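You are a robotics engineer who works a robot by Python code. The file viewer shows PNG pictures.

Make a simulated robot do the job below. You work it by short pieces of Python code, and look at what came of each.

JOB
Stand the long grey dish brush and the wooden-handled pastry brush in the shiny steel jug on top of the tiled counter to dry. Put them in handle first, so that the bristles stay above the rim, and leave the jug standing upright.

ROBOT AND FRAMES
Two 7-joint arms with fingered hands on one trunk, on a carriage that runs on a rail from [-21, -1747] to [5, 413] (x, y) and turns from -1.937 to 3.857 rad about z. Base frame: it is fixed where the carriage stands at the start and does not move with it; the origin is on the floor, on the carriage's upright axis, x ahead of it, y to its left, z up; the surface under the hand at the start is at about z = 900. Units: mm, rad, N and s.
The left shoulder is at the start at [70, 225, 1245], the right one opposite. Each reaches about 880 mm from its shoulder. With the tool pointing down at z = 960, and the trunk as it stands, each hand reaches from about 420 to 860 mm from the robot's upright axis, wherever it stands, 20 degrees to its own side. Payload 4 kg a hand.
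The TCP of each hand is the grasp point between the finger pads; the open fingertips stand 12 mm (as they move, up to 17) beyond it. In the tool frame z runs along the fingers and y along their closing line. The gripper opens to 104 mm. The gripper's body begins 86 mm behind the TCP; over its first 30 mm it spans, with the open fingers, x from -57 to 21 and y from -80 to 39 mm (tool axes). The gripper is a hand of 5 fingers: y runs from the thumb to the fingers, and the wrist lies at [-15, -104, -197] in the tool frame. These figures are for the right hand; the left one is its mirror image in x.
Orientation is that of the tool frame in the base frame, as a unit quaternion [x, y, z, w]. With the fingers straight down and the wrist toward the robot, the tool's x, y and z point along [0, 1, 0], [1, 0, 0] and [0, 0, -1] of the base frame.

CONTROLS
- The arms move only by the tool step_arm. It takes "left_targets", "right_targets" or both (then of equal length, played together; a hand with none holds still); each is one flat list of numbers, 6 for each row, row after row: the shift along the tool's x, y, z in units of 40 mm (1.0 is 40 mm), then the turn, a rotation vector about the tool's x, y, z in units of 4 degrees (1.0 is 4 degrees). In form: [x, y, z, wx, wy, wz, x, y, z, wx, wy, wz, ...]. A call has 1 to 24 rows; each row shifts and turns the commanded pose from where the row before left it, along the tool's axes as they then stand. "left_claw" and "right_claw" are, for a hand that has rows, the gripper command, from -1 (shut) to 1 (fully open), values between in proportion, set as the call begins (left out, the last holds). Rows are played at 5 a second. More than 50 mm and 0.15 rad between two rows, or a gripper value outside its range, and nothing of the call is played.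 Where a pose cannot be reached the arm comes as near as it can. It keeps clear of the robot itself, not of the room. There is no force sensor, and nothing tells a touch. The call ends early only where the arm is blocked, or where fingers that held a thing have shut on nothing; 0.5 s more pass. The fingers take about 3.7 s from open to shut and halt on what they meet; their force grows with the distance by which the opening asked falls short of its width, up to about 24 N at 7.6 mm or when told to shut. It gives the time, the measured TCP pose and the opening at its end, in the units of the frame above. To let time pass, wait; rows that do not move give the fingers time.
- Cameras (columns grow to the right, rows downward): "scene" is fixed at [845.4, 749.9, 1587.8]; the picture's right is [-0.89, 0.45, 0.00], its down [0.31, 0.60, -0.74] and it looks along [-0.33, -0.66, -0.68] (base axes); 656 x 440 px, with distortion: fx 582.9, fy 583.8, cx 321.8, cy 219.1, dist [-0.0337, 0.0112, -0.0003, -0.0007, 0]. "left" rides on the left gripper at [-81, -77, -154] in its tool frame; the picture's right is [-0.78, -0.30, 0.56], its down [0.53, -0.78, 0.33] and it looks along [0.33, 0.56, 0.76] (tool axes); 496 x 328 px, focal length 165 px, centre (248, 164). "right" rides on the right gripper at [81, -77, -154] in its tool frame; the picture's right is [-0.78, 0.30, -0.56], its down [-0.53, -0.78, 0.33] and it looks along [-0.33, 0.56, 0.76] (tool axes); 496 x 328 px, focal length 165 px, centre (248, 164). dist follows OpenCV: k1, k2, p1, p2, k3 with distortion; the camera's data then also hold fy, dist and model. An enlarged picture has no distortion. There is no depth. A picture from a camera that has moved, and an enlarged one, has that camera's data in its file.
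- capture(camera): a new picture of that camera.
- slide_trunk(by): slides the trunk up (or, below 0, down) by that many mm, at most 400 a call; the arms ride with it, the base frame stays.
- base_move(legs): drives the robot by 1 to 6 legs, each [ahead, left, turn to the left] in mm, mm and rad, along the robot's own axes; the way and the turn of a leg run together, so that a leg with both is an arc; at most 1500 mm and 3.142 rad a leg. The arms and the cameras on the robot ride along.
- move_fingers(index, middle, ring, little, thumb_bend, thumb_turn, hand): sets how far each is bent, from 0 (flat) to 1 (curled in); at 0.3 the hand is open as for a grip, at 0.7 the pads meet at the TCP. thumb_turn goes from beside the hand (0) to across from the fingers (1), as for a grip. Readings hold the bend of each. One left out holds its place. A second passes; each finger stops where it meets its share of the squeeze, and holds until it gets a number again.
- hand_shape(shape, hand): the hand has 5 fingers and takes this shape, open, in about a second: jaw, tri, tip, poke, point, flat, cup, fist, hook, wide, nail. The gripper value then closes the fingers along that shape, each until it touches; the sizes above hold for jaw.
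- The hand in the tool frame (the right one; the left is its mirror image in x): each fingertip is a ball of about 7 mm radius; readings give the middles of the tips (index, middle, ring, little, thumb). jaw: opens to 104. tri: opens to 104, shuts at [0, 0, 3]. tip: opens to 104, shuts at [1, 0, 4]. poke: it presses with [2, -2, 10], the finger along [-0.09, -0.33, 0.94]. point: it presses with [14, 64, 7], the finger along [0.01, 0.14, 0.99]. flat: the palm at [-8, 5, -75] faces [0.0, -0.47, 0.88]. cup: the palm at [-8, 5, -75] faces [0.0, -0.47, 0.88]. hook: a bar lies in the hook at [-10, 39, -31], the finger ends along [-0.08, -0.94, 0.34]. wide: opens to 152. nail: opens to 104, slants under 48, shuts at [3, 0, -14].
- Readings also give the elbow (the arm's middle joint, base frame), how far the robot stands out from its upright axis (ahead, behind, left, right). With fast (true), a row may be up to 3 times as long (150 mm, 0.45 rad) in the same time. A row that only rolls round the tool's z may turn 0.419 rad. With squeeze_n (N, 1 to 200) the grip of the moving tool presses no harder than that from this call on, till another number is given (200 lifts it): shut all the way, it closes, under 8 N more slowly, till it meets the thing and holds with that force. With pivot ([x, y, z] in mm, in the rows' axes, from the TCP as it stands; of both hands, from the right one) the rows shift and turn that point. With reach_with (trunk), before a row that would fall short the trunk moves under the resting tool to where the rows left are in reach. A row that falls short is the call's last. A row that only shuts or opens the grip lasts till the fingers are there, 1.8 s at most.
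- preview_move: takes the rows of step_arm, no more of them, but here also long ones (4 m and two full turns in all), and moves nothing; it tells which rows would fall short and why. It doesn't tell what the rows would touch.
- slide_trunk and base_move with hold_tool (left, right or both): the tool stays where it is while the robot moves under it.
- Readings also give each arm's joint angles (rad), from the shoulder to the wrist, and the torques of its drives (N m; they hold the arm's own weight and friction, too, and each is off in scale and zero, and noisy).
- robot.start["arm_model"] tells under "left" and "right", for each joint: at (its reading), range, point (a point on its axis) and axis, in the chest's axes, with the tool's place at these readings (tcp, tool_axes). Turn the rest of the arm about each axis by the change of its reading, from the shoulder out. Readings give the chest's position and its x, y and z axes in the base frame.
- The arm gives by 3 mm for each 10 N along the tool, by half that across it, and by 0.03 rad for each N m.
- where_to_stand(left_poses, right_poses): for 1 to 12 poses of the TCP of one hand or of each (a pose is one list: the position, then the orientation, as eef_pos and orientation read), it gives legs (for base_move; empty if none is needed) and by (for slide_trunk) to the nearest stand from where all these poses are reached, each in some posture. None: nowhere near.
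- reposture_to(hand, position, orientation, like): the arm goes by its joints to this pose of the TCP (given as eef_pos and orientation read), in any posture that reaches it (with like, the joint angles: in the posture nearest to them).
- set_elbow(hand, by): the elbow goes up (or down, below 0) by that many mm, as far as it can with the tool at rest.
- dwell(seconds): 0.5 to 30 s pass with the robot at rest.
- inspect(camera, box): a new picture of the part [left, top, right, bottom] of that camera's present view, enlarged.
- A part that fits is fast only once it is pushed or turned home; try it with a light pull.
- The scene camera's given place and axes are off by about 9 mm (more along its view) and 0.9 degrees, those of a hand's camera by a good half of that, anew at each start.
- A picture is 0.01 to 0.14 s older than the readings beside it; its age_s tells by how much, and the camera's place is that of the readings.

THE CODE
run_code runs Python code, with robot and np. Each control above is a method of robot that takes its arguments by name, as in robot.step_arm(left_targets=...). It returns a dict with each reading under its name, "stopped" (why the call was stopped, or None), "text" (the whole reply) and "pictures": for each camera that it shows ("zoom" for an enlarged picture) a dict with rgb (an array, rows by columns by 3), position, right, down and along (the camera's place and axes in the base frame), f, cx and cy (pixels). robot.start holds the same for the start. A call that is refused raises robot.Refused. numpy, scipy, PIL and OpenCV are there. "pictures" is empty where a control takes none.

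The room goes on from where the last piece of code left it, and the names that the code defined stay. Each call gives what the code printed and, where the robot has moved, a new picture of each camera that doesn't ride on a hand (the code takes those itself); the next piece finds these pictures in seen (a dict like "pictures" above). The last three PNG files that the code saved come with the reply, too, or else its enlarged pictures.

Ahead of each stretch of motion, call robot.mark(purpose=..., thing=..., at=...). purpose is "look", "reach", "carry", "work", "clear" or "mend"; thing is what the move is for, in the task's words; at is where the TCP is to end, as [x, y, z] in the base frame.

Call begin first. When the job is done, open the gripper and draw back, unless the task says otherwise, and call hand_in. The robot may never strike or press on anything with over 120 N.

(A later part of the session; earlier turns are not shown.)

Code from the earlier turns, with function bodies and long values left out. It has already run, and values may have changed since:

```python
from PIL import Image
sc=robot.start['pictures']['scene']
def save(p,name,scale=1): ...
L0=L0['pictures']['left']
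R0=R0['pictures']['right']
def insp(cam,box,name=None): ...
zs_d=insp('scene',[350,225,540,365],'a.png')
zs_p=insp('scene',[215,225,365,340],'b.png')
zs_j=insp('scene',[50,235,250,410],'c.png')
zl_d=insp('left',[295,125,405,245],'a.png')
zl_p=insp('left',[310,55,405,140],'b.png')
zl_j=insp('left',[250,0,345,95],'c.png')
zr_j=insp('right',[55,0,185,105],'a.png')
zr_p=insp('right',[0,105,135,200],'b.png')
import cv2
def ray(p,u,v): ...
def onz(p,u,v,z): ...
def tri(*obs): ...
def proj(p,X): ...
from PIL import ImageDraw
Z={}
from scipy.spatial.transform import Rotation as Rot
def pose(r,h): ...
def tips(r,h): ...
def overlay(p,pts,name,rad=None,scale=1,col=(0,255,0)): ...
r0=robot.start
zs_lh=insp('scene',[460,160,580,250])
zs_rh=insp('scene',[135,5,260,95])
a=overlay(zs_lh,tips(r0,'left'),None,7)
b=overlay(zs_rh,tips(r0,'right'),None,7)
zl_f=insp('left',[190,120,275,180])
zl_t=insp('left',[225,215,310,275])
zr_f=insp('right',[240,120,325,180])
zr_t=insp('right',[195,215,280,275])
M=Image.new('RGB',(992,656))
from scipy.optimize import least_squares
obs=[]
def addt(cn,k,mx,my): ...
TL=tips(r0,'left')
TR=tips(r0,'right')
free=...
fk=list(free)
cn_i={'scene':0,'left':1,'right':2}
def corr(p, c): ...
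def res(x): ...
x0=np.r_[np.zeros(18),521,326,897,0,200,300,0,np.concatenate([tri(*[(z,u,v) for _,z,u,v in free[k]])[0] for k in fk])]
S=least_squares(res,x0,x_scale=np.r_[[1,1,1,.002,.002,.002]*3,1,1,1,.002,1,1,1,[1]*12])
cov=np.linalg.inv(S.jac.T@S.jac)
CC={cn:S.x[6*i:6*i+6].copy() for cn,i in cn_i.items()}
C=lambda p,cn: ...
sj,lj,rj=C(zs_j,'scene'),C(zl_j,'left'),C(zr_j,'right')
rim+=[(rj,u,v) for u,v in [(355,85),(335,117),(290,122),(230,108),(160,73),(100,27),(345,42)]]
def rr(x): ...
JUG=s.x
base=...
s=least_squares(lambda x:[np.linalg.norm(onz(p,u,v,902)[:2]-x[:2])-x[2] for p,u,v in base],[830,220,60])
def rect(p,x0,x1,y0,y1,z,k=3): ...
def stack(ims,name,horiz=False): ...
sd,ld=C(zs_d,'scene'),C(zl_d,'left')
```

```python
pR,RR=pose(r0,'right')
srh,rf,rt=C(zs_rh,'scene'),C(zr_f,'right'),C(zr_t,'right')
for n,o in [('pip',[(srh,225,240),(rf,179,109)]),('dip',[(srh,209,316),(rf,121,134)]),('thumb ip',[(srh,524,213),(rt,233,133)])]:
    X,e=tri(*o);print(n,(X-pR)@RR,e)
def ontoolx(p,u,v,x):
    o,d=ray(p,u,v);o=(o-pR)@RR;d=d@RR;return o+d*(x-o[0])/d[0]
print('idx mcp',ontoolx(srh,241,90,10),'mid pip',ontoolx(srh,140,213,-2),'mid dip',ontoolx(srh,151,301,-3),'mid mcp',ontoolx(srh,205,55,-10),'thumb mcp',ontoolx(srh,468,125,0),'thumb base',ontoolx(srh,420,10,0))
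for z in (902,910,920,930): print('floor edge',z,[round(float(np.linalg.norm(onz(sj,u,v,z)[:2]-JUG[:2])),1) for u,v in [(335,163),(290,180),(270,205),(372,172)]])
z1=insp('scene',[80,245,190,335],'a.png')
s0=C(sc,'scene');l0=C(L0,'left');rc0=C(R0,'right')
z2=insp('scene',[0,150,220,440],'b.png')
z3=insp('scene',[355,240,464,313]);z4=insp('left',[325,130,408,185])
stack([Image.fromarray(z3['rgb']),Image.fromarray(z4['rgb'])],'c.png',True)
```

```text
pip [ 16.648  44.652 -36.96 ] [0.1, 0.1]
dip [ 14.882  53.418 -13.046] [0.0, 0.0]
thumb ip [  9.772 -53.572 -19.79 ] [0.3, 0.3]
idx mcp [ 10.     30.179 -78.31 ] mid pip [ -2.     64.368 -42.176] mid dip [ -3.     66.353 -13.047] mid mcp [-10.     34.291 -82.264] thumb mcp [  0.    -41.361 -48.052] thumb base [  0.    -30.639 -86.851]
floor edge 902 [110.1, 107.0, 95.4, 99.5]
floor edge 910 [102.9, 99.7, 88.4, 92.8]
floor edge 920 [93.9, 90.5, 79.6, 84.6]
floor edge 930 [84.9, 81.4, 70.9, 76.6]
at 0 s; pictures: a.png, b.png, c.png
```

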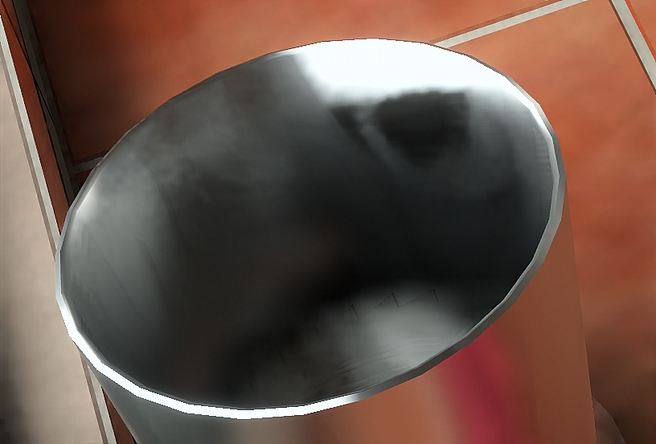

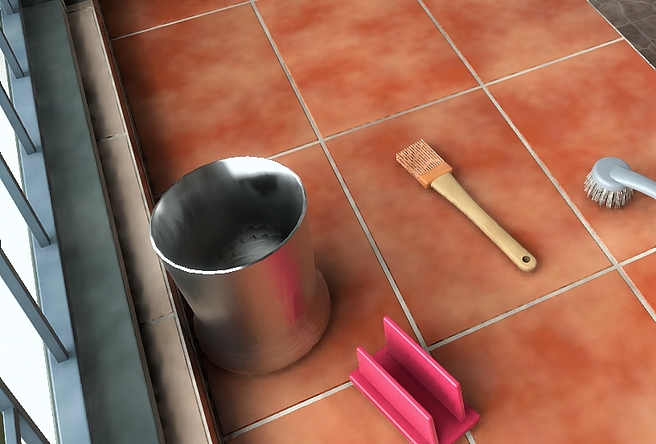

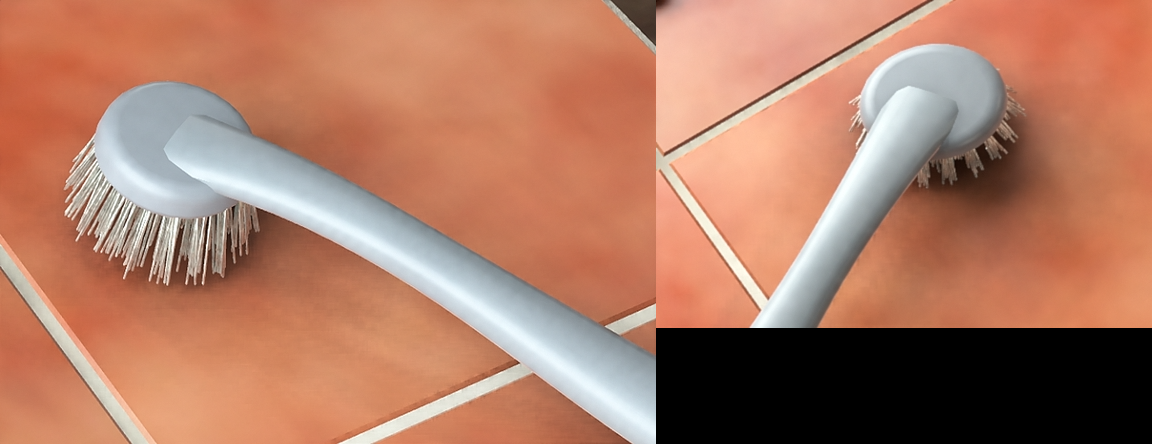

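```python
hole=np.array([371.4,431.7,0]);hd=np.array([475-371.4,244-431.7,0]);hd/=np.linalg.norm(hd)
lat=np.array([-hd[1],hd[0],0]); E0=hole-11*hd
print(hd,lat,E0)
def samp(p,P):
    uv=proj(p,P).astype(np.float32)
    return cv2.remap(p['rgb'].astype(np.float32),uv[:,0:1],uv[:,1:2],cv2.INTER_LINEAR)[:,0]
prof=[]
for s_ in range(20,205,10):
    z0=907+max(0,s_-60)*0.17
    ts=np.arange(-25,25,0.1);P=E0+s_*hd+ts[:,None]*lat+np.array([0,0,z0])
    eq=[]
    for p in (sd,ld):
        c=samp(p,P);m=(c[:,2]/(c[:,0]+1))>0.8
        i=250
        if not m[i]: break
        a=i;b=i
        while a>0 and m[a]:a-=1
        while b<499 and m[b]:b+=1
        cam=p['position']-(E0+s_*hd+np.array([0,0,z0]));d=np.array([cam@lat,cam[2]]);d/=np.linalg.norm(d);n=np.array([d[1],-d[0]])
        eq.append((n,n[0]*(ts[a]+ts[b])/2,n[0]*(ts[b]-ts[a])/2))
    if len(eq)<2: continue
    c=np.linalg.solve([e[0] for e in eq],[e[1] for e in eq])
    ab=np.linalg.solve([e[0]**2 for e in eq],[e[2]**2 for e in eq])
    print(s_,'lat %.1f z %.1f'%(c[0],z0+c[1]),'w,h',2*np.sqrt(np.abs(ab)))
    prof.append((s_,c[0],z0+c[1],*np.sqrt(np.abs(ab))))
sz=C(z2,'scene')
print('wall foot',onz(sz,225,438,900),onz(rc0,402/2,228/2,900),onz(l0,700/2,35/2,900))
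print('pink',onz(s0,423/2,797/2,905),onz(s0,592/2,848/2,905),tri((s0,470/2,718/2),(rc0,63/2,55/2)))
print('stand',onz(s0,333/2,280/2,900),onz(s0,483/2,238/2,900),tri((s0,275/2,5/2),(rc0,690/2,495/2)))
z5=insp('left',[150,0,360,140],'a.png');z6=insp('right',[100,0,340,160],'b.png')
```

```text
[ 0.483 -0.875  0.   ] [0.875 0.483 0.   ] [366.085 441.33    0.   ]
20 lat 0.9 z 909.0 w,h [23.702 17.016]
30 lat 0.6 z 909.6 w,h [25.031 16.144]
40 lat 0.7 z 910.4 w,h [25.214 16.994]
50 lat 0.7 z 911.5 w,h [25.414 17.056]
60 lat 0.8 z 912.8 w,h [25.303 17.537]
70 lat 0.7 z 914.0 w,h [25.302 17.495]
80 lat 0.7 z 915.6 w,h [24.69  17.753]
90 lat 0.7 z 917.4 w,h [23.682 17.616]
100 lat 0.8 z 919.7 w,h [22.05  18.147]
110 lat 0.6 z 921.9 w,h [20.648 17.579]
120 lat 0.9 z 922.3 w,h [18.914 23.335]
130 lat 0.6 z 926.5 w,h [17.654 15.914]
140 lat 0.5 z 928.8 w,h [16.451 15.393]
150 lat 0.5 z 930.8 w,h [15.649 15.026]
160 lat 0.3 z 932.5 w,h [15.561 14.555]
170 lat 0.2 z 933.9 w,h [15.993 13.662]
180 lat 0.3 z 935.0 w,h [16.6   13.642]
190 lat 0.1 z 935.2 w,h [18.037 12.749]
200 lat 0.2 z 934.9 w,h [20.719  9.578]
wall foot [898.223 324.481 900.   ] [890.996  25.835 900.   ] [889.67   22.912 900.   ]
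pink [788.69  323.617 905.   ] [706.339 407.942 905.   ] (array([757.3, 317. , 966.5]), [10.7, 10.7])
stand [ 666.745 -289.372  900.   ] [ 499.34  -288.978  900.   ] (array([ 649.2, -319.6, 1151.1]), [26.5, 26.5])
at 0 s; pictures: a.png, b.png
```

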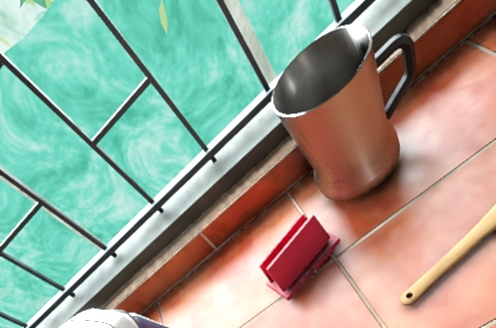

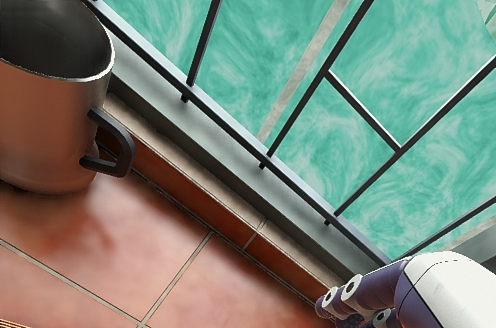

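```python
l5,r6=C(z5,'left'),C(z6,'right')
def onx(p,u,v,x):
    o,d=ray(p,u,v); return o+d*(x-o[0])/d[0]
for x in (920,940,960,980):
    print(x)
    print(' L',[onx(l5,u,v,x)[1:].round() for u,v in [(214,161),(162,211),(115,256),(72,294)]])
    print(' R',[onx(r6,u,v,x)[1:].round() for u,v in [(185,101),(262,167),(328,224)]])
    print(' S',[onx(sz,u,v,x)[1:].round() for u,v in [(62,360),(45,244),(30,152)]])
print('sill edge')
for x in (890,900,910):
    print(x,onx(r6,262,227,x),onx(sz,126,134,x),onx(sz,177,314,x),onx(l5,200,232,x))
```

```text
920
 L [array([ 386., 1014.]), array([ 496., 1014.]), array([ 607., 1014.]), array([ 716., 1019.])]
 R [array([ 121., 1026.]), array([  16., 1027.]), array([ -93., 1026.])]
 S [array([ 491., 1274.]), array([ 420., 1271.]), array([ 352., 1270.])]
940
 L [array([ 387., 1003.]), array([ 501., 1003.]), array([ 616., 1003.]), array([ 729., 1008.])]
 R [array([ 128., 1012.]), array([  16., 1012.]), array([ -98., 1011.])]
 S [array([ 421., 1189.]), array([ 331., 1185.]), array([ 245., 1184.])]
960
 L [array([388., 992.]), array([506., 992.]), array([625., 993.]), array([741., 997.])]
 R [array([134., 997.]), array([ 17., 997.]), array([-103.,  997.])]
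 S [array([ 351., 1104.]), array([ 242., 1099.]), array([ 138., 1098.])]
980
 L [array([390., 981.]), array([511., 981.]), array([634., 982.]), array([754., 987.])]
 R [array([140., 982.]), array([ 18., 982.]), array([-108.,  982.])]
 S [array([ 281., 1019.]), array([ 154., 1013.]), array([  31., 1012.])]
sill edge
890 [890.    -26.093 976.111] [ 890.     144.898 1091.731] [ 890.     342.599 1094.352] [890.    469.642 959.162]
900 [900.    -26.964 966.633] [900.      9.227 979.756] [900.    251.193 982.963] [900.    471.799 952.517]
910 [910.    -27.836 957.156] [ 910.    -126.445  867.78 ] [910.    159.787 871.575] [910.    473.957 945.871]
at 0 s; pictures: none, as the robot has not moved
```

```python
from scipy.spatial.transform import Slerp
UP=np.array([0,0,1.]);rad=np.radians
def unit(v): v=np.array(v,float);return v/np.linalg.norm(v)
def az(a): return np.array([np.cos(rad(a)),np.sin(rad(a)),0])
def pickR(h,t):
    z=h*np.sin(rad(t))-UP*np.cos(rad(t));x=h*np.cos(rad(t))+UP*np.sin(rad(t));return np.stack([x,np.cross(z,x),z],1)
def placeR(a,p):
    z=az(a)*np.cos(rad(p))-UP*np.sin(rad(p));x=-az(a)*np.sin(rad(p))-UP*np.cos(rad(p));return np.stack([x,np.cross(z,x),z],1)
def rows(p,R,poses):
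    out=[]
    for q,Q in poses:
        out+=list(R.T@(q-p)/40)+list(np.degrees(Rot.from_matrix(R.T@Q).as_rotvec())/4);p,R=q,Q
    return [float(v) for v in out]
AM=robot.start['arm_model']['left']
def fk_(q,chest=np.array([-0.9,0.5,1244.1])):
    R=np.eye(3);t=np.zeros(3);P=[]
    for i in range(7):
        a=unit(AM['axis'][i]);pt=np.array(AM['point'][i]);P.append(R@pt+t+chest)
        Ri=Rot.from_rotvec(a*(q[i]-AM['at'][i])).as_matrix()
        t=t+R@(pt-Ri@pt);R=R@Ri
    return R@np.array(AM['tcp'])+t+chest,R@np.array(AM['tool_axes']).T,P
lo,hi=np.array(AM['range']).T
def ik(p,R,q0,chest=np.array([-0.9,0.5,1244.1])):
    def f(q):
        a,A,_=fk_(q,chest);return np.r_[(a-p),200*Rot.from_matrix(A@R.T).as_rotvec(),2*(q-q0)]
    s=least_squares(f,np.clip(q0,lo+.021,hi-.021),bounds=(lo+.02,hi-.02));return s.x,np.linalg.norm(s.fun[:6])
J=np.array([836.2,226.9,0])
Gd=E0+186*hd+935*UP; Rd=pickR(-hd,30)
hp=unit([595.9-636.8,285.3-92.3,0]); Gp=np.array([626.8,140,908.]);Rp=pickR(hp,38)
Pd=J+52*az(-100)+1082*UP;RPd=placeR(-85,38)
Pp=J+38*az(-15)+1062*UP;RPp=placeR(-25,46)
seq=[(Gd+60*UP,Rd),(Gd,Rd),(Gd+120*UP,Rd),(Pd+190*UP,RPd),(Pd,RPd),(Pd+80*UP-40*az(-85),RPd),(Gp+70*UP,Rp),(Gp,Rp),(Gp+100*UP+[0,60,0],Rp),(Pp+180*UP,RPp),(Pp,RPp)]
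p,R=pose(r0,'left');q=np.array(r0['left_joint angles'])
for P_,R_ in seq:
    sl=Slerp([0,1],Rot.from_matrix([R,R_]))
    for u in np.linspace(0,1,6)[1:]: q,e=ik(p+(P_-p)*u,sl(u).as_matrix(),q)
    p,R=P_,R_;print(P_.round(),q,round(e,1),fk_(q)[2][3].round(),fk_(q)[2][5].round())
print(robot.preview_move(left_targets=rows(*pose(r0,'left'),seq))['text'])
```

```text
[456. 278. 995.] [-1.114  2.546  0.785  2.143  1.171 -1.623  1.841] 0.0 [ 335.  405. 1359.] [ 406.  153. 1173.]
[456. 278. 935.] [-1.132  2.546  0.64   2.143  1.072 -1.431  1.917] 23.2 [ 337.  406. 1352.] [ 400.  180. 1134.]
[ 456.  278. 1055.] [-0.974  2.507  0.837  2.168  1.284 -1.671  1.738] 0.0 [ 310.  415. 1392.] [ 406.  153. 1233.]
[ 827.  176. 1272.] [-1.132  2.546  1.052  0.98   2.609 -0.523  0.424] 45.8 [ 337.  402. 1359.] [ 649.  328. 1366.]
[ 827.  176. 1082.] [-1.132  2.546  0.695  1.268  2.842 -0.144  0.273] 82.0 [ 337.  406. 1353.] [ 618.  311. 1231.]
[ 824.  216. 1162.] [-1.132  2.546  0.789  1.057  2.842 -0.393  0.244] 50.3 [ 337.  405. 1354.] [ 645.  344. 1290.]
[627. 140. 978.] [-1.132  2.546  0.884  1.899  0.987 -1.15   1.392] 117.7 [ 337.  403. 1356.] [ 479.  158. 1206.]
[627. 140. 908.] [-1.132  2.546  0.737  1.913  0.908 -0.98   1.504] 144.8 [ 337.  405. 1354.] [ 473.  184. 1165.]
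[ 627.  200. 1008.] [-1.132  2.546  0.895  1.84   1.008 -1.264  1.307] 76.4 [ 337.  403. 1356.] [ 496.  164. 1214.]
[ 873.  217. 1242.] [-1.132  2.546  1.118  1.236  1.054 -0.817  2.28 ] 77.0 [ 337.  401. 1360.] [ 620.  251. 1350.]
[ 873.  217. 1062.] [-1.132  2.546  0.747  1.388  0.898 -0.584  2.676] 113.2 [ 337.  405. 1354.] [ 600.  274. 1225.]
every row is in reach
left fingertips at the last pose, as now bent (base frame): [[903.0, 266.0, 1063.0], [893.0, 272.0, 1051.0], [880.0, 279.0, 1042.0], [857.0, 287.0, 1045.0], [849.0, 162.0, 1060.0]]
at 0 s; pictures: scene
```

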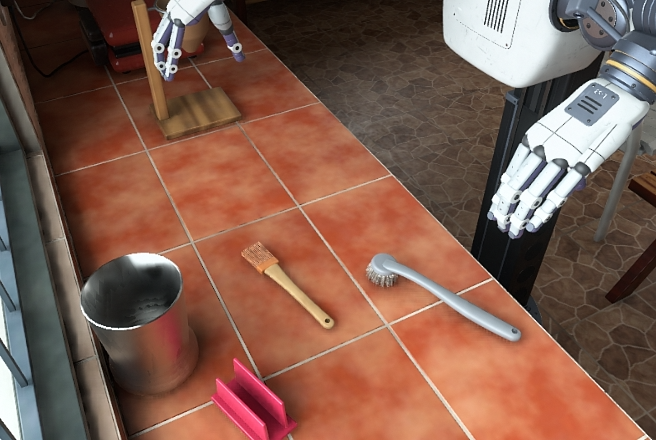

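```python
robot.mark(purpose='reach',thing='long grey dish brush',at=[float(v) for v in Gd.round()])
r=robot.hand_shape(shape='tip',hand='left');print(r['text'])
z=insp('scene',[440,80,656,250]);overlay(C(z,'scene'),tips(r,'left'),'a.png',7)
```

```text
time: 0.9
left_eef_pos: [406.7, 430.3, 1174.6]
left_orientation: [0.707, 0.707, 0.0, 0.0]
left_finger_gap: 103.3
left_shape: tip
left_bend: [0.31, 0.9, 0.92, 0.92, 0.3, 0.97]
left_fingertips: [[-0.1, 57.5, 2.7], [9.5, -4.5, -43.5], [25.1, -8.7, -49.9], [36.2, -10.4, -56.2], [-0.2, -59.3, 2.2]]
left_joint angles: [-0.002, 1.29, 0.668, 2.173, 1.386, -1.698, 0.417]
left_joint torques: [8.74, 16.79, 7.46, 0.55, -0.37, 0.65, -0.13]
left_elbow: [86.5, 557.2, 1160.6]
right_eef_pos: [620.4, -75.2, 1157.2]
right_orientation: [0.707, 0.707, 0.0, 0.001]
right_finger_gap: 103.6
right_shape: jaw
right_bend: [0.3, 0.3, 0.3, 0.3, 0.3, 0.97]
right_fingertips: [[6.6, 58.3, 2.4], [-11.7, 58.5, 4.0], [-27.8, 59.0, -0.4], [-43.7, 57.0, -19.4], [0.1, -59.2, 2.0]]
right_joint angles: [1.691, 0.497, -1.405, 1.644, -2.035, 1.51, -2.019]
right_joint torques: [21.52, 0.21, 5.75, 1.41, -0.7, -0.47, -0.06]
right_elbow: [376.1, -368.0, 1285.4]
trunk travel left (down, up): [-740.0, 200.0]
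robot x, y, heading: [2.5, -1.8, 0.002]
stands out: [696.0, 228.0, 634.0, 1968.0]
chest position: [-0.9, 0.5, 1244.1]
chest axes: [[1.0, 0.0, 0.0], [0.0, 1.0, 0.0], [0.0, 0.0, 1.0]]
at 1 s; pictures: scene, a.png
```

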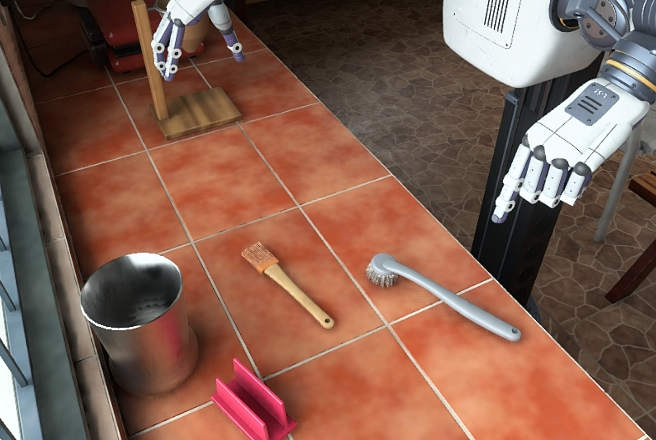

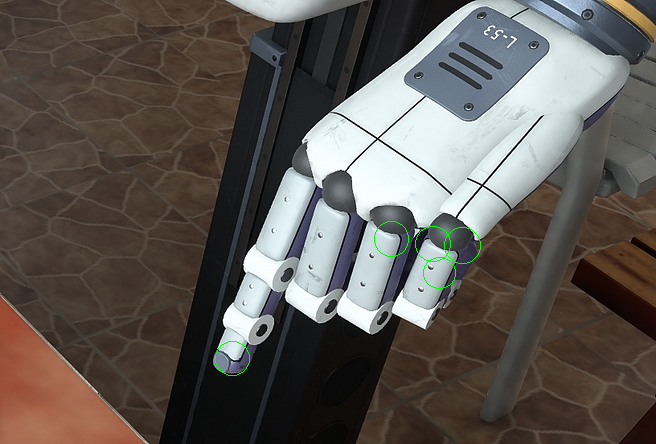

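```python
from scipy.interpolate import PchipInterpolator, CubicSpline
def path(p,R,wps,vmax=40,wmax=7,nmin=3):
    P=np.array([p]+[w[0] for w in wps]);V=np.array([np.zeros(3)]+[Rot.from_matrix(w[1]@R.T).as_rotvec() for w in wps])
    d=np.maximum(np.linalg.norm(np.diff(P,axis=0),axis=1)/vmax,np.degrees(np.linalg.norm(np.diff(V,axis=0),axis=1))/wmax)+1e-6
    s=np.r_[0,np.cumsum(d)];fp=PchipInterpolator(s,P);fv=PchipInterpolator(s,V)
    ss=np.linspace(0,s[-1],400)
    dd=np.maximum(np.linalg.norm(np.diff(fp(ss),axis=0),axis=1)/vmax,np.degrees(np.linalg.norm(np.diff(fv(ss),axis=0),axis=1))/wmax)+1e-9
    L=np.r_[0,np.cumsum(dd)]
    n=nmin
    while True:
        w=np.minimum(1,np.minimum(np.arange(1,n+1),np.arange(n,0,-1))/2.6)
        if w.sum()>=L[-1]:break
        n+=1
    u=np.interp(np.cumsum(w)/w.sum()*L[-1],L,ss)
    return [(fp(x),Rot.from_rotvec(fv(x)).as_matrix()@R) for x in u]
def show(r):
    p,R=pose(r,'left')
    print('t',r['time'],'stopped',r['stopped'],'pos',p,'gap',r['left_finger_gap'],'tips',r['left_fingertips'][0],r['left_fingertips'][4])
    print(' q',r['left_joint angles'],'elbow',r['left_elbow'],'chest',r['chest position'],'tq',r['left_joint torques'])
def go(wps,claw=None,vmax=40,wmax=7,nmin=3,**kw):
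    global r
    p,R=pose(r,'left');ps=path(p,R,wps,vmax,wmax,nmin)
    assert len(ps)<=24,len(ps)
    a=dict(left_targets=rows(p,R,ps),**kw)
    if claw is not None:a['left_claw']=float(claw)
    r=robot.step_arm(**a);show(r)
    p,R=pose(r,'left');print(' rows',len(ps),'err',p-wps[-1][0],np.degrees(Rot.from_matrix(R@wps[-1][1].T).as_rotvec()))
    return r
def prev(wps,**kw):
    p,R=pose(r,'left');ps=path(p,R,wps,**kw);t=robot.preview_move(left_targets=rows(p,R,ps))['text'];print(len(ps),t);return t
gap=lambda g: g/104*2-1
Rd=pickR(-hd,34);Gd=E0+186*hd+0.3*lat+934.5*UP;Td=Gd-4.5*Rd[:,2]
t=prev([(Td+45*UP,Rd),(Td,Rd)])
if t.startswith('every row'):
    go([(Td+45*UP,Rd)],claw=gap(44))
    def around(cam,X,half):
        p=C(robot.capture(camera=cam)['pictures'][cam],cam);H,W=p['rgb'].shape[:2]
        u,v=proj(p,X)[0];h=half;w=half*W/H
        l=int(np.clip(u-w,0,W-2*w));t=int(np.clip(v-h,0,H-2*h))
        return C(insp(cam,[l,t,int(l+2*w),int(t+2*h)]),cam)
    a=around('scene',Td+25*UP,55);b=around('left',Td+20*UP,50)
    pts=list(tips(r,'left')[[0,4]])+[Gd]
    overlay(a,pts,'a.png',7);overlay(b,pts,'b.png',7,1.5)
```

```text
11 every row is in reach
left fingertips at the last pose, as now bent (base frame): [[507.0, 305.0, 935.0], [462.0, 259.0, 979.0], [454.0, 266.0, 993.0], [449.0, 270.0, 1004.0], [405.0, 248.0, 936.0]]
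t 4.1 stopped None pos [456.7 276.2 982.5] gap 43.0 tips [-0.2, 28.3, 3.9] [-0.2, -30.1, 2.6]
 q [1.56, 0.735, -1.862, 2.094, 0.908, -2.014, 1.63] elbow [335.0, 439.3, 1234.0] chest [-1.1, 0.7, 1244.2] tq [19.85, 0.31, 8.4, 1.73, -0.73, -0.78, -0.14]
 rows 9 err [-0.743 -0.23  -0.731] [ 0.344 -0.154 -0.114]
at 4 s; pictures: scene, a.png, b.png
```

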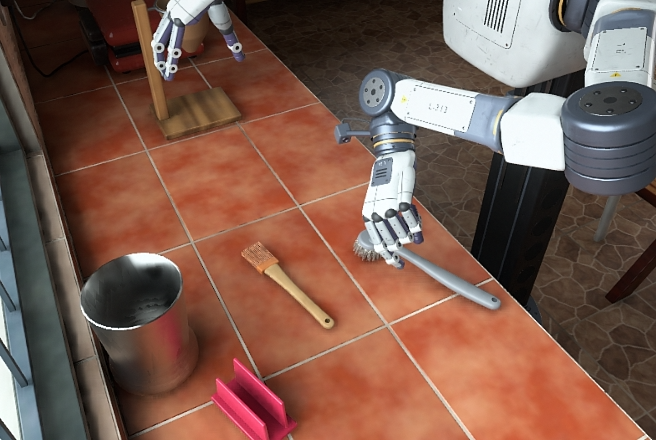

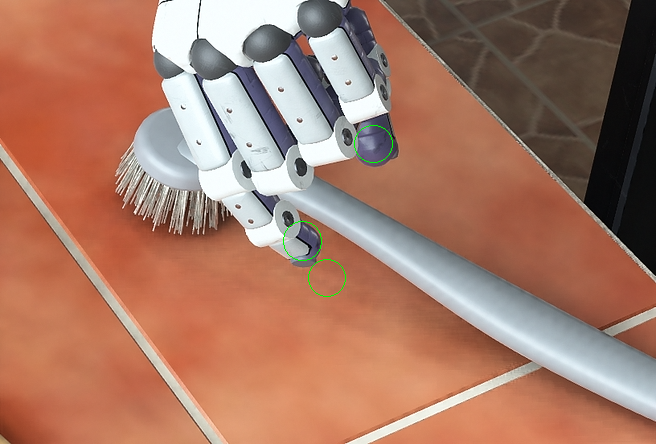

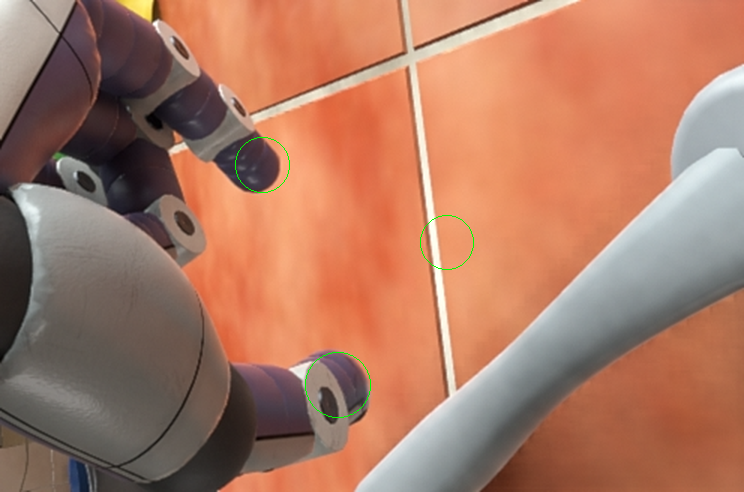

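```python
print(r['text'])
sd2=C(insp('scene',[335,200,525,340],'a.png'),'scene')
L1=C(robot.capture(camera='left')['pictures']['left'],'left');save(L1,'b.png',2)
ld2=C(insp('left',[230,130,470,300]),'left');save(ld2,'c.png',2)
```

```text
time: 4.1
left_eef_pos: [456.7, 276.2, 982.5]
left_orientation: [0.486, 0.823, 0.152, -0.252]
left_finger_gap: 43.0
left_shape: tip
left_bend: [0.53, 0.93, 0.95, 0.96, 0.54, 1.0]
left_fingertips: [[-0.2, 28.3, 3.9], [8.9, -4.7, -47.1], [25.2, -7.3, -55.4], [36.4, -7.7, -61.7], [-0.2, -30.1, 2.6]]
left_joint angles: [1.56, 0.735, -1.862, 2.094, 0.908, -2.014, 1.63]
left_joint torques: [19.85, 0.31, 8.4, 1.73, -0.73, -0.78, -0.14]
left_elbow: [335.0, 439.3, 1234.0]
right_eef_pos: [620.0, -75.0, 1158.0]
right_orientation: [0.707, 0.707, 0.0, 0.001]
right_finger_gap: 103.6
right_shape: jaw
right_bend: [0.3, 0.3, 0.3, 0.3, 0.3, 0.97]
right_fingertips: [[6.6, 58.3, 2.4], [-11.7, 58.5, 4.0], [-27.8, 59.0, -0.4], [-43.7, 57.0, -19.4], [0.1, -59.2, 2.0]]
right_joint angles: [1.691, 0.497, -1.405, 1.644, -2.035, 1.51, -2.019]
right_joint torques: [20.73, 0.94, 6.46, 0.61, -0.68, -0.42, -0.1]
right_elbow: [376.1, -368.0, 1285.4]
left joints allow a turn about the tool's z of: [4.363, -1.396]
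trunk travel left (down, up): [-740.0, 200.0]
robot x, y, heading: [2.5, -1.8, 0.002]
stands out: [696.0, 228.0, 634.0, 1968.0]
chest position: [-1.1, 0.7, 1244.2]
chest axes: [[1.0, 0.0001, 0.0002], [-0.0001, 1.0, -0.0001], [-0.0002, 0.0001, 1.0]]
at 4 s; pictures: a.png, b.png, c.png
```

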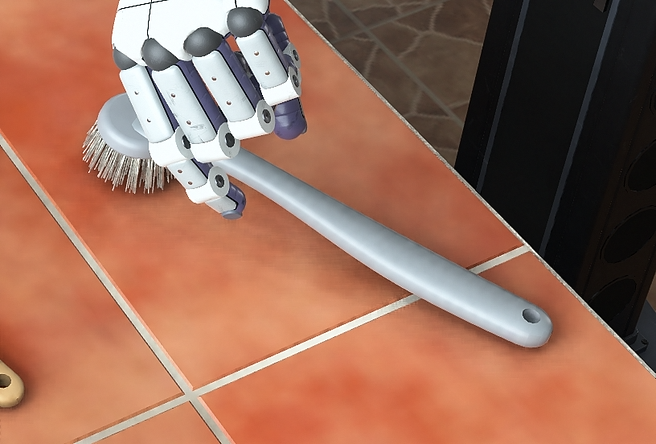

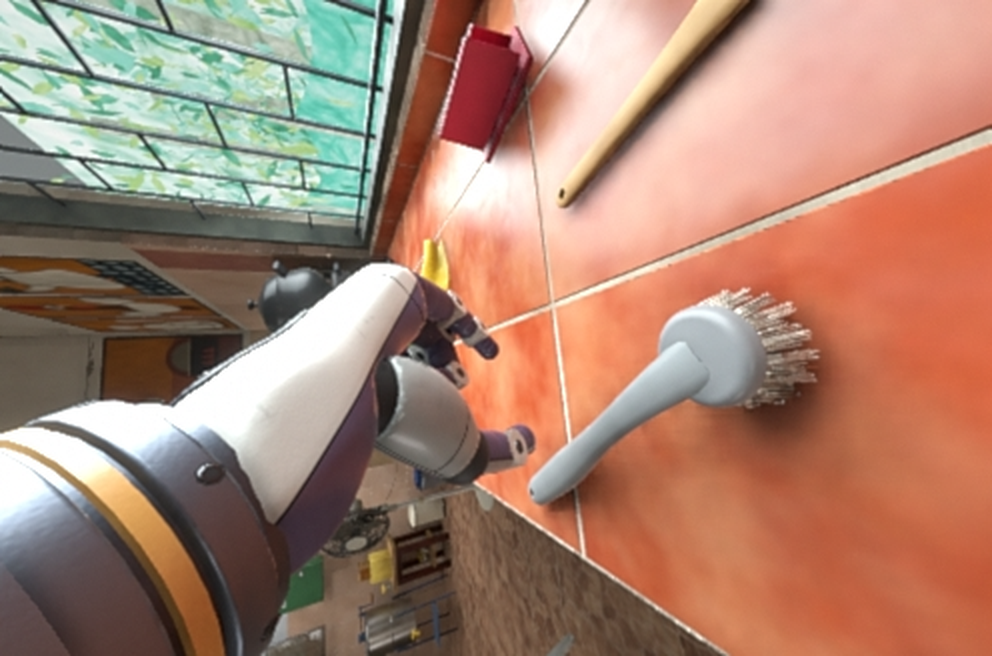

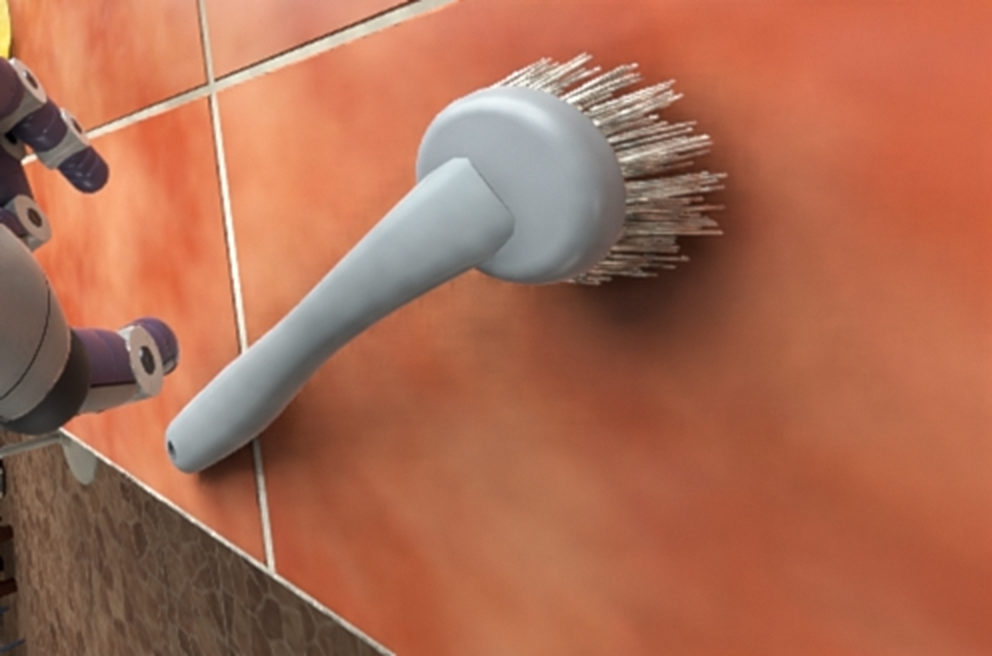

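```python
print('hole',onz(sd2,530,315,914.7),onz(ld2,170/2,448/2,914.7),tri((sd2,530,315),(ld2,170/2,448/2)))
print('neck end',onz(ld2,490/2,187/2,935.5),'head',onz(ld2,506/2,183/2,933))
print('tile',onz(ld2,212/2,87/2,899.6),onz(sd2,191,395,899.6),'pastry hole',onz(sd2,3,381,909.7),onz(L1,562/2,193/2,909.7))
def brushpts(E,h):
    l=np.array([-h[1],h[0],0]);P=[]
    for s_,c,z,a,b in prof:
        if s_==120: continue
        for th in np.linspace(0,2*np.pi,16,endpoint=False): P.append(E+s_*h+(c+a*np.cos(th))*l+(z+b*np.sin(th))*UP)
    return P
hole2=onz(sd2,530,315,914.7)*[1,1,0];hd2=unit((onz(ld2,506/2,183/2,933))*[1,1,0]-hole2);E2=hole2-11*hd2
print(hd2,hd,E2,E0)
overlay(sd2,brushpts(E2,hd2),'a.png',.3,2);overlay(ld2,brushpts(E2,hd2),'b.png',.3,2)
S1=C(seen['scene'],'scene')
Image.fromarray(np.clip(np.abs(S1['rgb'].astype(int)-sc['rgb'].astype(int))*3,0,255).astype(np.uint8)).save('c.png')
```

```text
hole [359.228 372.769 914.7  ] [357.905 377.207 914.7  ] (array([359.8, 373.6, 916.4]), [0.6, 0.6])
neck end [463.366 190.437 935.5  ] head [463.868 188.491 933.   ]
tile [518.618 331.094 899.6  ] [518.627 327.71  899.6  ] pastry hole [595.591 286.308 909.7  ] [596.163 288.263 909.7  ]
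[ 0.494 -0.87   0.   ] [ 0.483 -0.875  0.   ] [353.796 382.334   0.   ] [366.085 441.33    0.   ]
at 4 s; pictures: a.png, b.png, c.png
```

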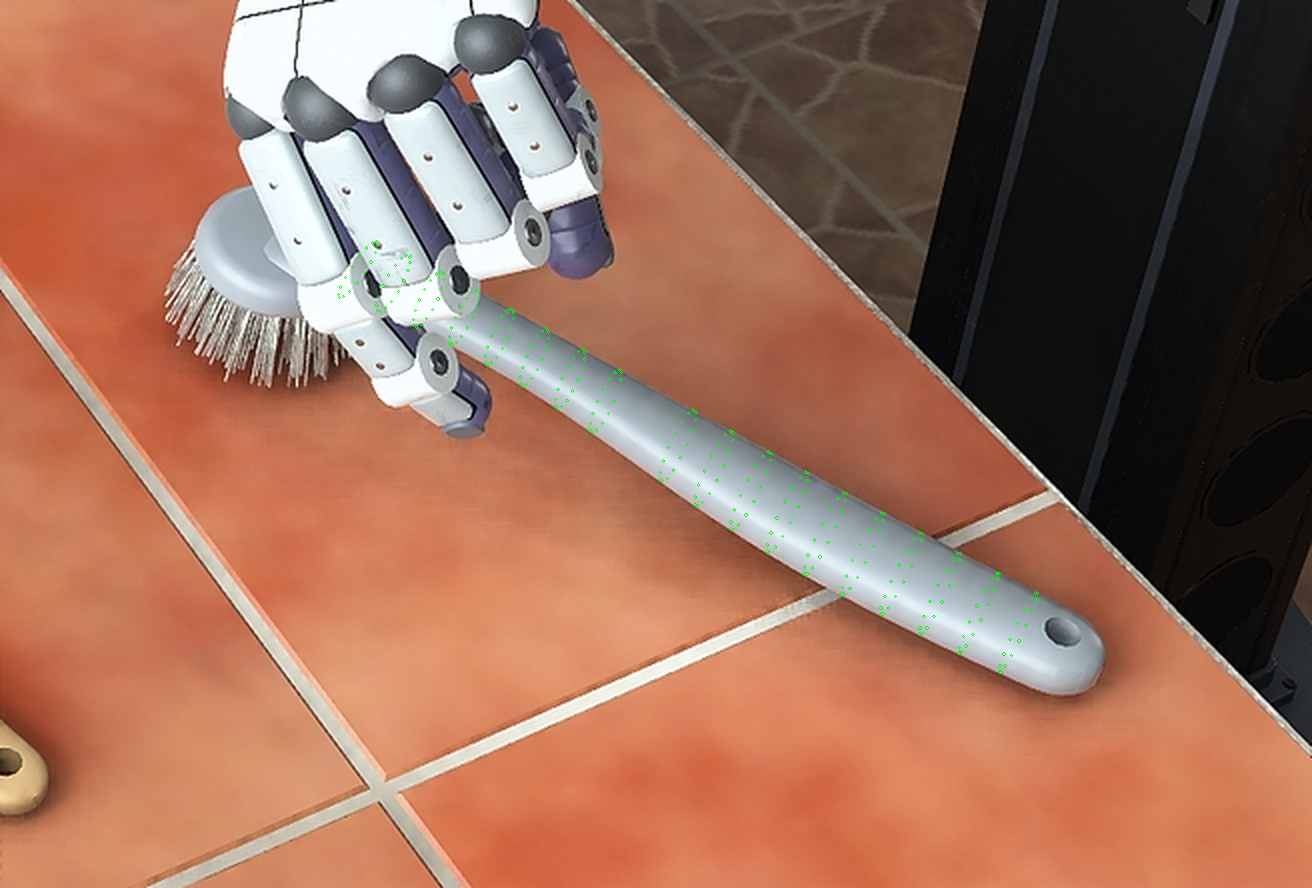

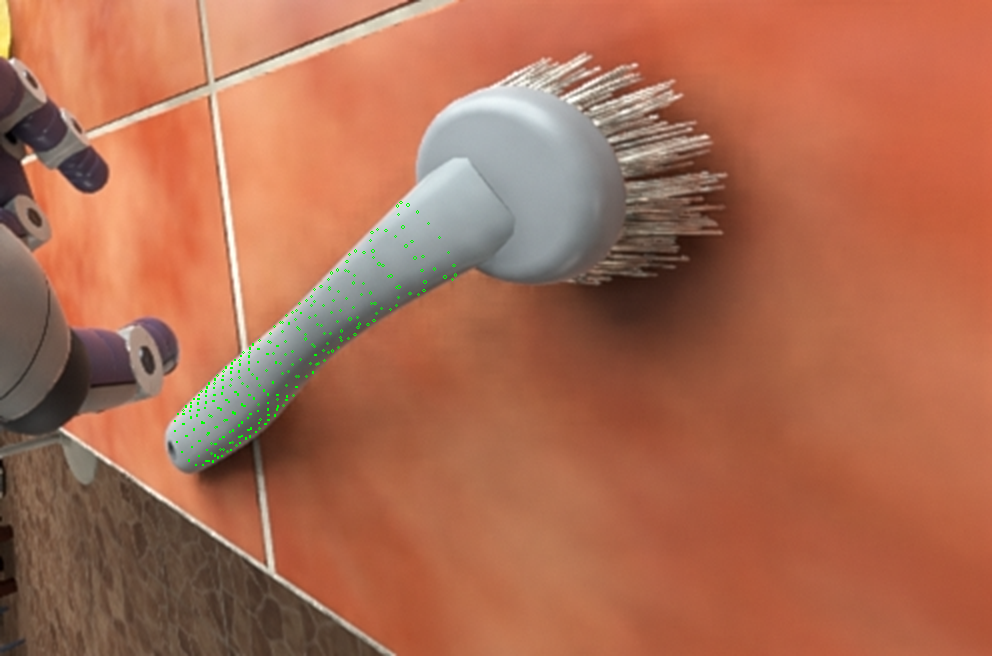

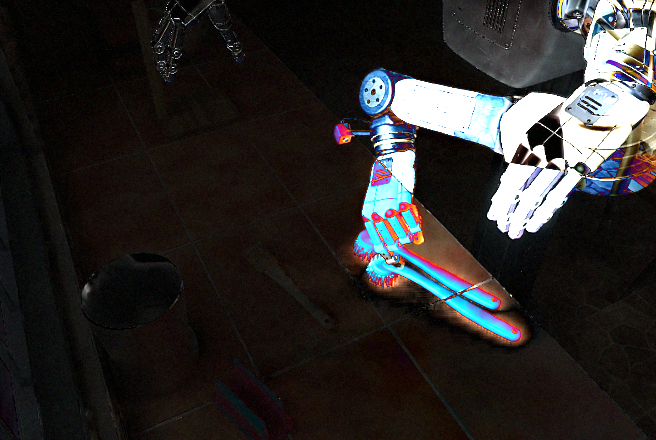

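```python
lat2=np.array([-hd2[1],hd2[0],0])
Gd=E2+186*hd2+0.5*lat2+934.8*UP
for tl in (34,30,26):
    Rd=pickR(-hd2,tl);Td=Gd-4*Rd[:,2]+0.8*Rd[:,1]
    print(tl);prev([(Td+30*UP,Rd),(Td,Rd)],vmax=25)
```

```text
34
6 every row is in reach
left fingertips at the last pose, as now bent (base frame): [[473.0, 235.0, 935.0], [455.0, 200.0, 983.0], [448.0, 207.0, 998.0], [444.0, 211.0, 1010.0], [422.0, 205.0, 936.0]]
30
6 every row is in reach
left fingertips at the last pose, as now bent (base frame): [[473.0, 235.0, 935.0], [453.0, 203.0, 984.0], [445.0, 211.0, 999.0], [442.0, 215.0, 1010.0], [422.0, 205.0, 936.0]]
26
6 every row is in reach
left fingertips at the last pose, as now bent (base frame): [[473.0, 235.0, 935.0], [451.0, 206.0, 985.0], [443.0, 214.0, 999.0], [439.0, 220.0, 1010.0], [422.0, 205.0, 936.0]]
at 4 s; pictures: scene
```

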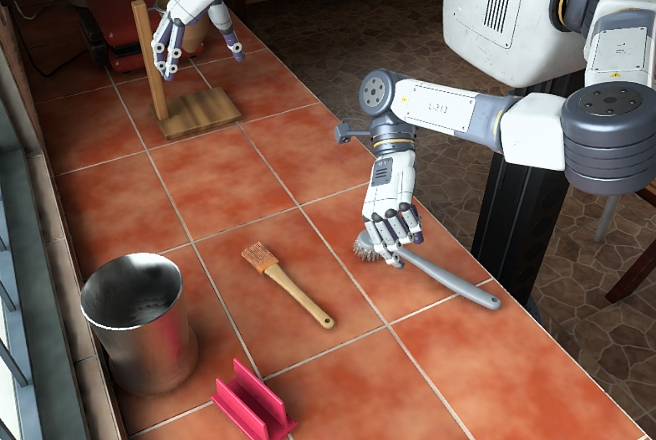

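```python
Rd=pickR(-hd2,30);Td=Gd-4*Rd[:,2]+0.8*Rd[:,1]
robot.mark(purpose='reach',thing='long grey dish brush',at=[float(v) for v in Td.round()])
go([(Td+28*UP,Rd),(Td,Rd)],vmax=22)
a=around('scene',Td,45);b=around('left',Td,45)
pts=list(tips(r,'left')[[0,4]]);print(pts,Gd)
overlay(a,pts,'a.png',7);overlay(b,brushpts(E2,hd2),'b.png',.3,2)
```

```text
t 5.7 stopped None pos [448.8 218.5 938.2] gap 43.0 tips [-0.2, 28.3, 3.9] [-0.2, -30.1, 2.6]
 q [1.674, 0.515, -2.096, 2.047, 1.068, -1.831, 1.927] elbow [374.4, 376.8, 1263.3] chest [0.3, 0.7, 1241.1] tq [21.06, -0.91, 7.67, 1.08, -0.59, -0.89, -0.04]
 rows 6 err [ 1.041 -0.994 -0.064] [-0.257  0.149  0.342]
[array([472.43 , 234.145, 934.591]), array([422.147, 204.447, 935.981])] [446.075 220.838 934.8  ]
at 6 s; pictures: scene, a.png, b.png
```

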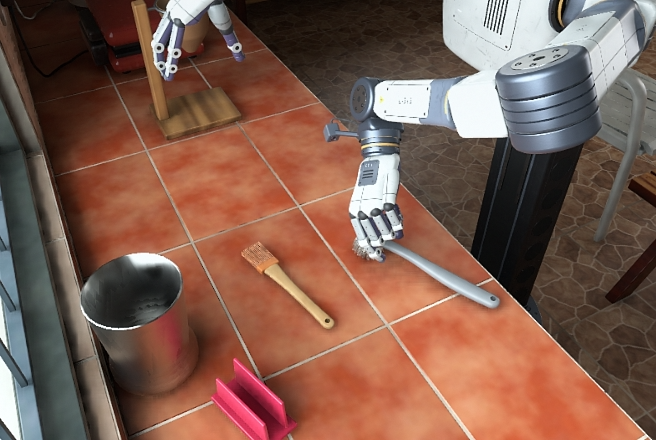

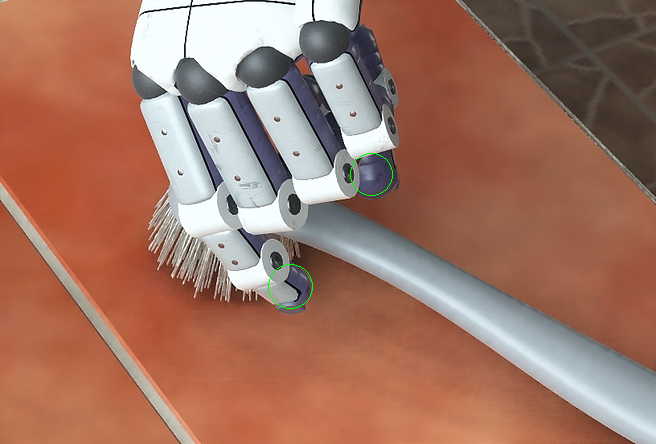

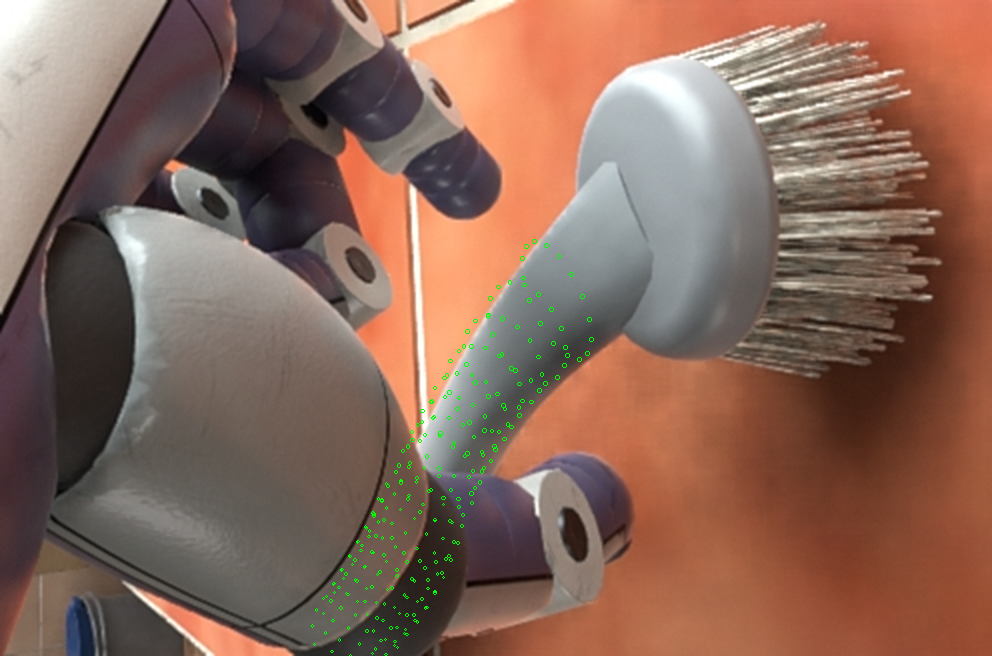

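```python
r=robot.step_arm(left_targets=[0.]*6,left_claw=-1,squeeze_n=16);show(r)
a=around('scene',Td,45);b=around('left',Td,45)
save(a,'a.png');overlay(b,brushpts(E2,hd2),'b.png',.3,2)
```

```text
t 7.7 stopped None pos [448.6 218.4 938.1] gap 11.6 tips [0.3, 12.7, 4.2] [0.8, -13.7, 3.2]
 q [1.672, 0.515, -2.096, 2.049, 1.066, -1.831, 1.927] elbow [373.9, 374.3, 1263.2] chest [0.2, 0.6, 1241.2] tq [21.3, -0.95, 7.49, 1.34, -0.59, -1.01, -0.07]
at 8 s; pictures: scene, a.png, b.png
```

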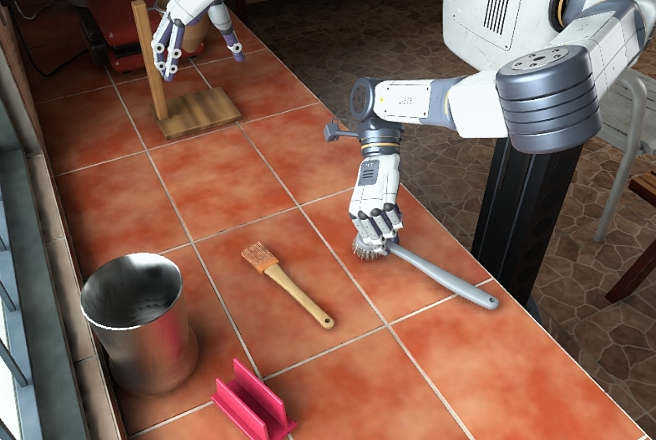

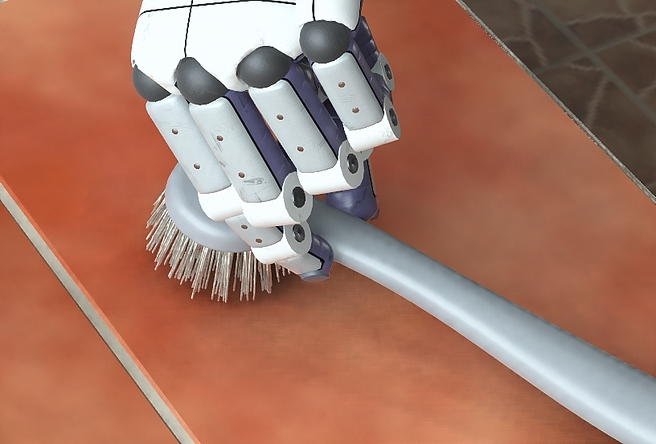

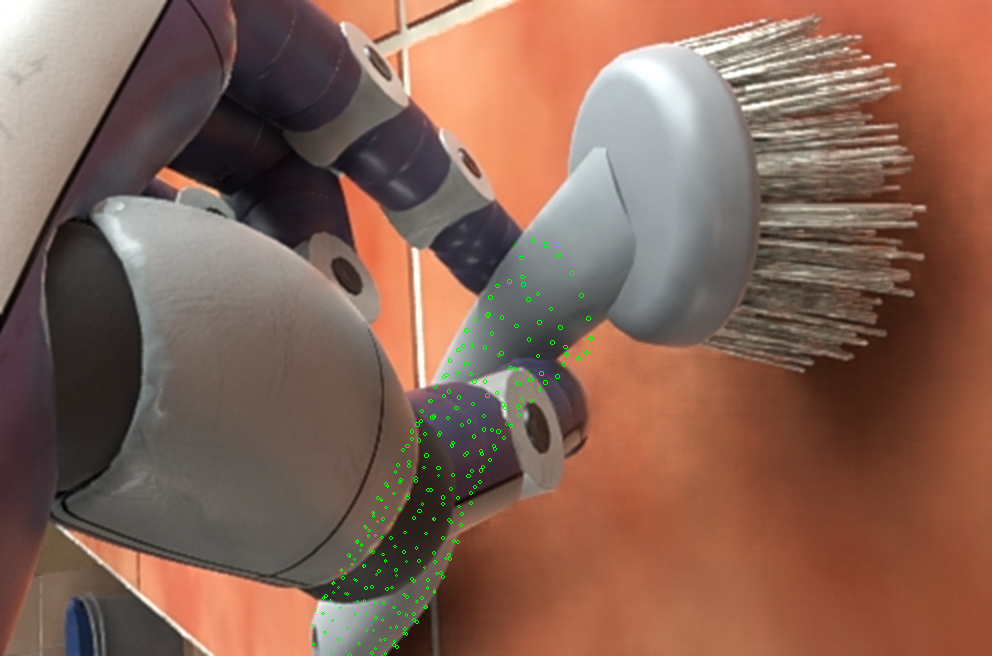

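```python
pg,Rg=pose(r,'left')
BP=(np.array(brushpts(E2,hd2))-pg)@Rg
end_t=(E2+908*UP-pg)@Rg;hole_t=(hole2+915*UP-pg)@Rg
print(end_t)
robot.mark(purpose='carry',thing='long grey dish brush',at=[829.,185.,1088.])
R1=pickR(-hd2,-5)
w=[(pg+30*UP-3*hd2,pickR(-hd2,24)),(np.array([495,228,1080.]),R1)]
t=prev(w,vmax=30,wmax=6)
if t.startswith('every row'):
    go(w,vmax=30,wmax=6)
    p,R=pose(r,'left')
    a=around('scene',p+R@end_t*.4,85);b=around('left',p,60)
    overlay(a,p+BP@R.T,'a.png',.3,2);overlay(b,p+BP@R.T,'b.png',.3,2)
```

```text
[149.265  -0.227 120.366]
8 every row is in reach
left fingertips at the last pose, as now bent (base frame): [[506.0, 234.0, 1077.0], [486.0, 239.0, 1132.0], [474.0, 251.0, 1139.0], [467.0, 261.0, 1144.0], [482.0, 222.0, 1078.0]]
t 9.7 stopped None pos [ 494.4  227.9 1080.1] gap 11.7 tips [-0.5, 13.2, 4.3] [-0.5, -13.1, 2.7]
 q [1.899, 0.995, -1.831, 2.258, 1.072, -1.525, 1.822] elbow [259.2, 499.8, 1303.6] chest [0.6, -0.3, 1245.5] tq [17.2, -2.89, 9.11, -0.61, -0.98, -0.11, -0.08]
 rows 8 err [-0.6 -0.1  0.1] [-0.311  0.127 -0.486]
at 10 s; pictures: scene, a.png, b.png
```

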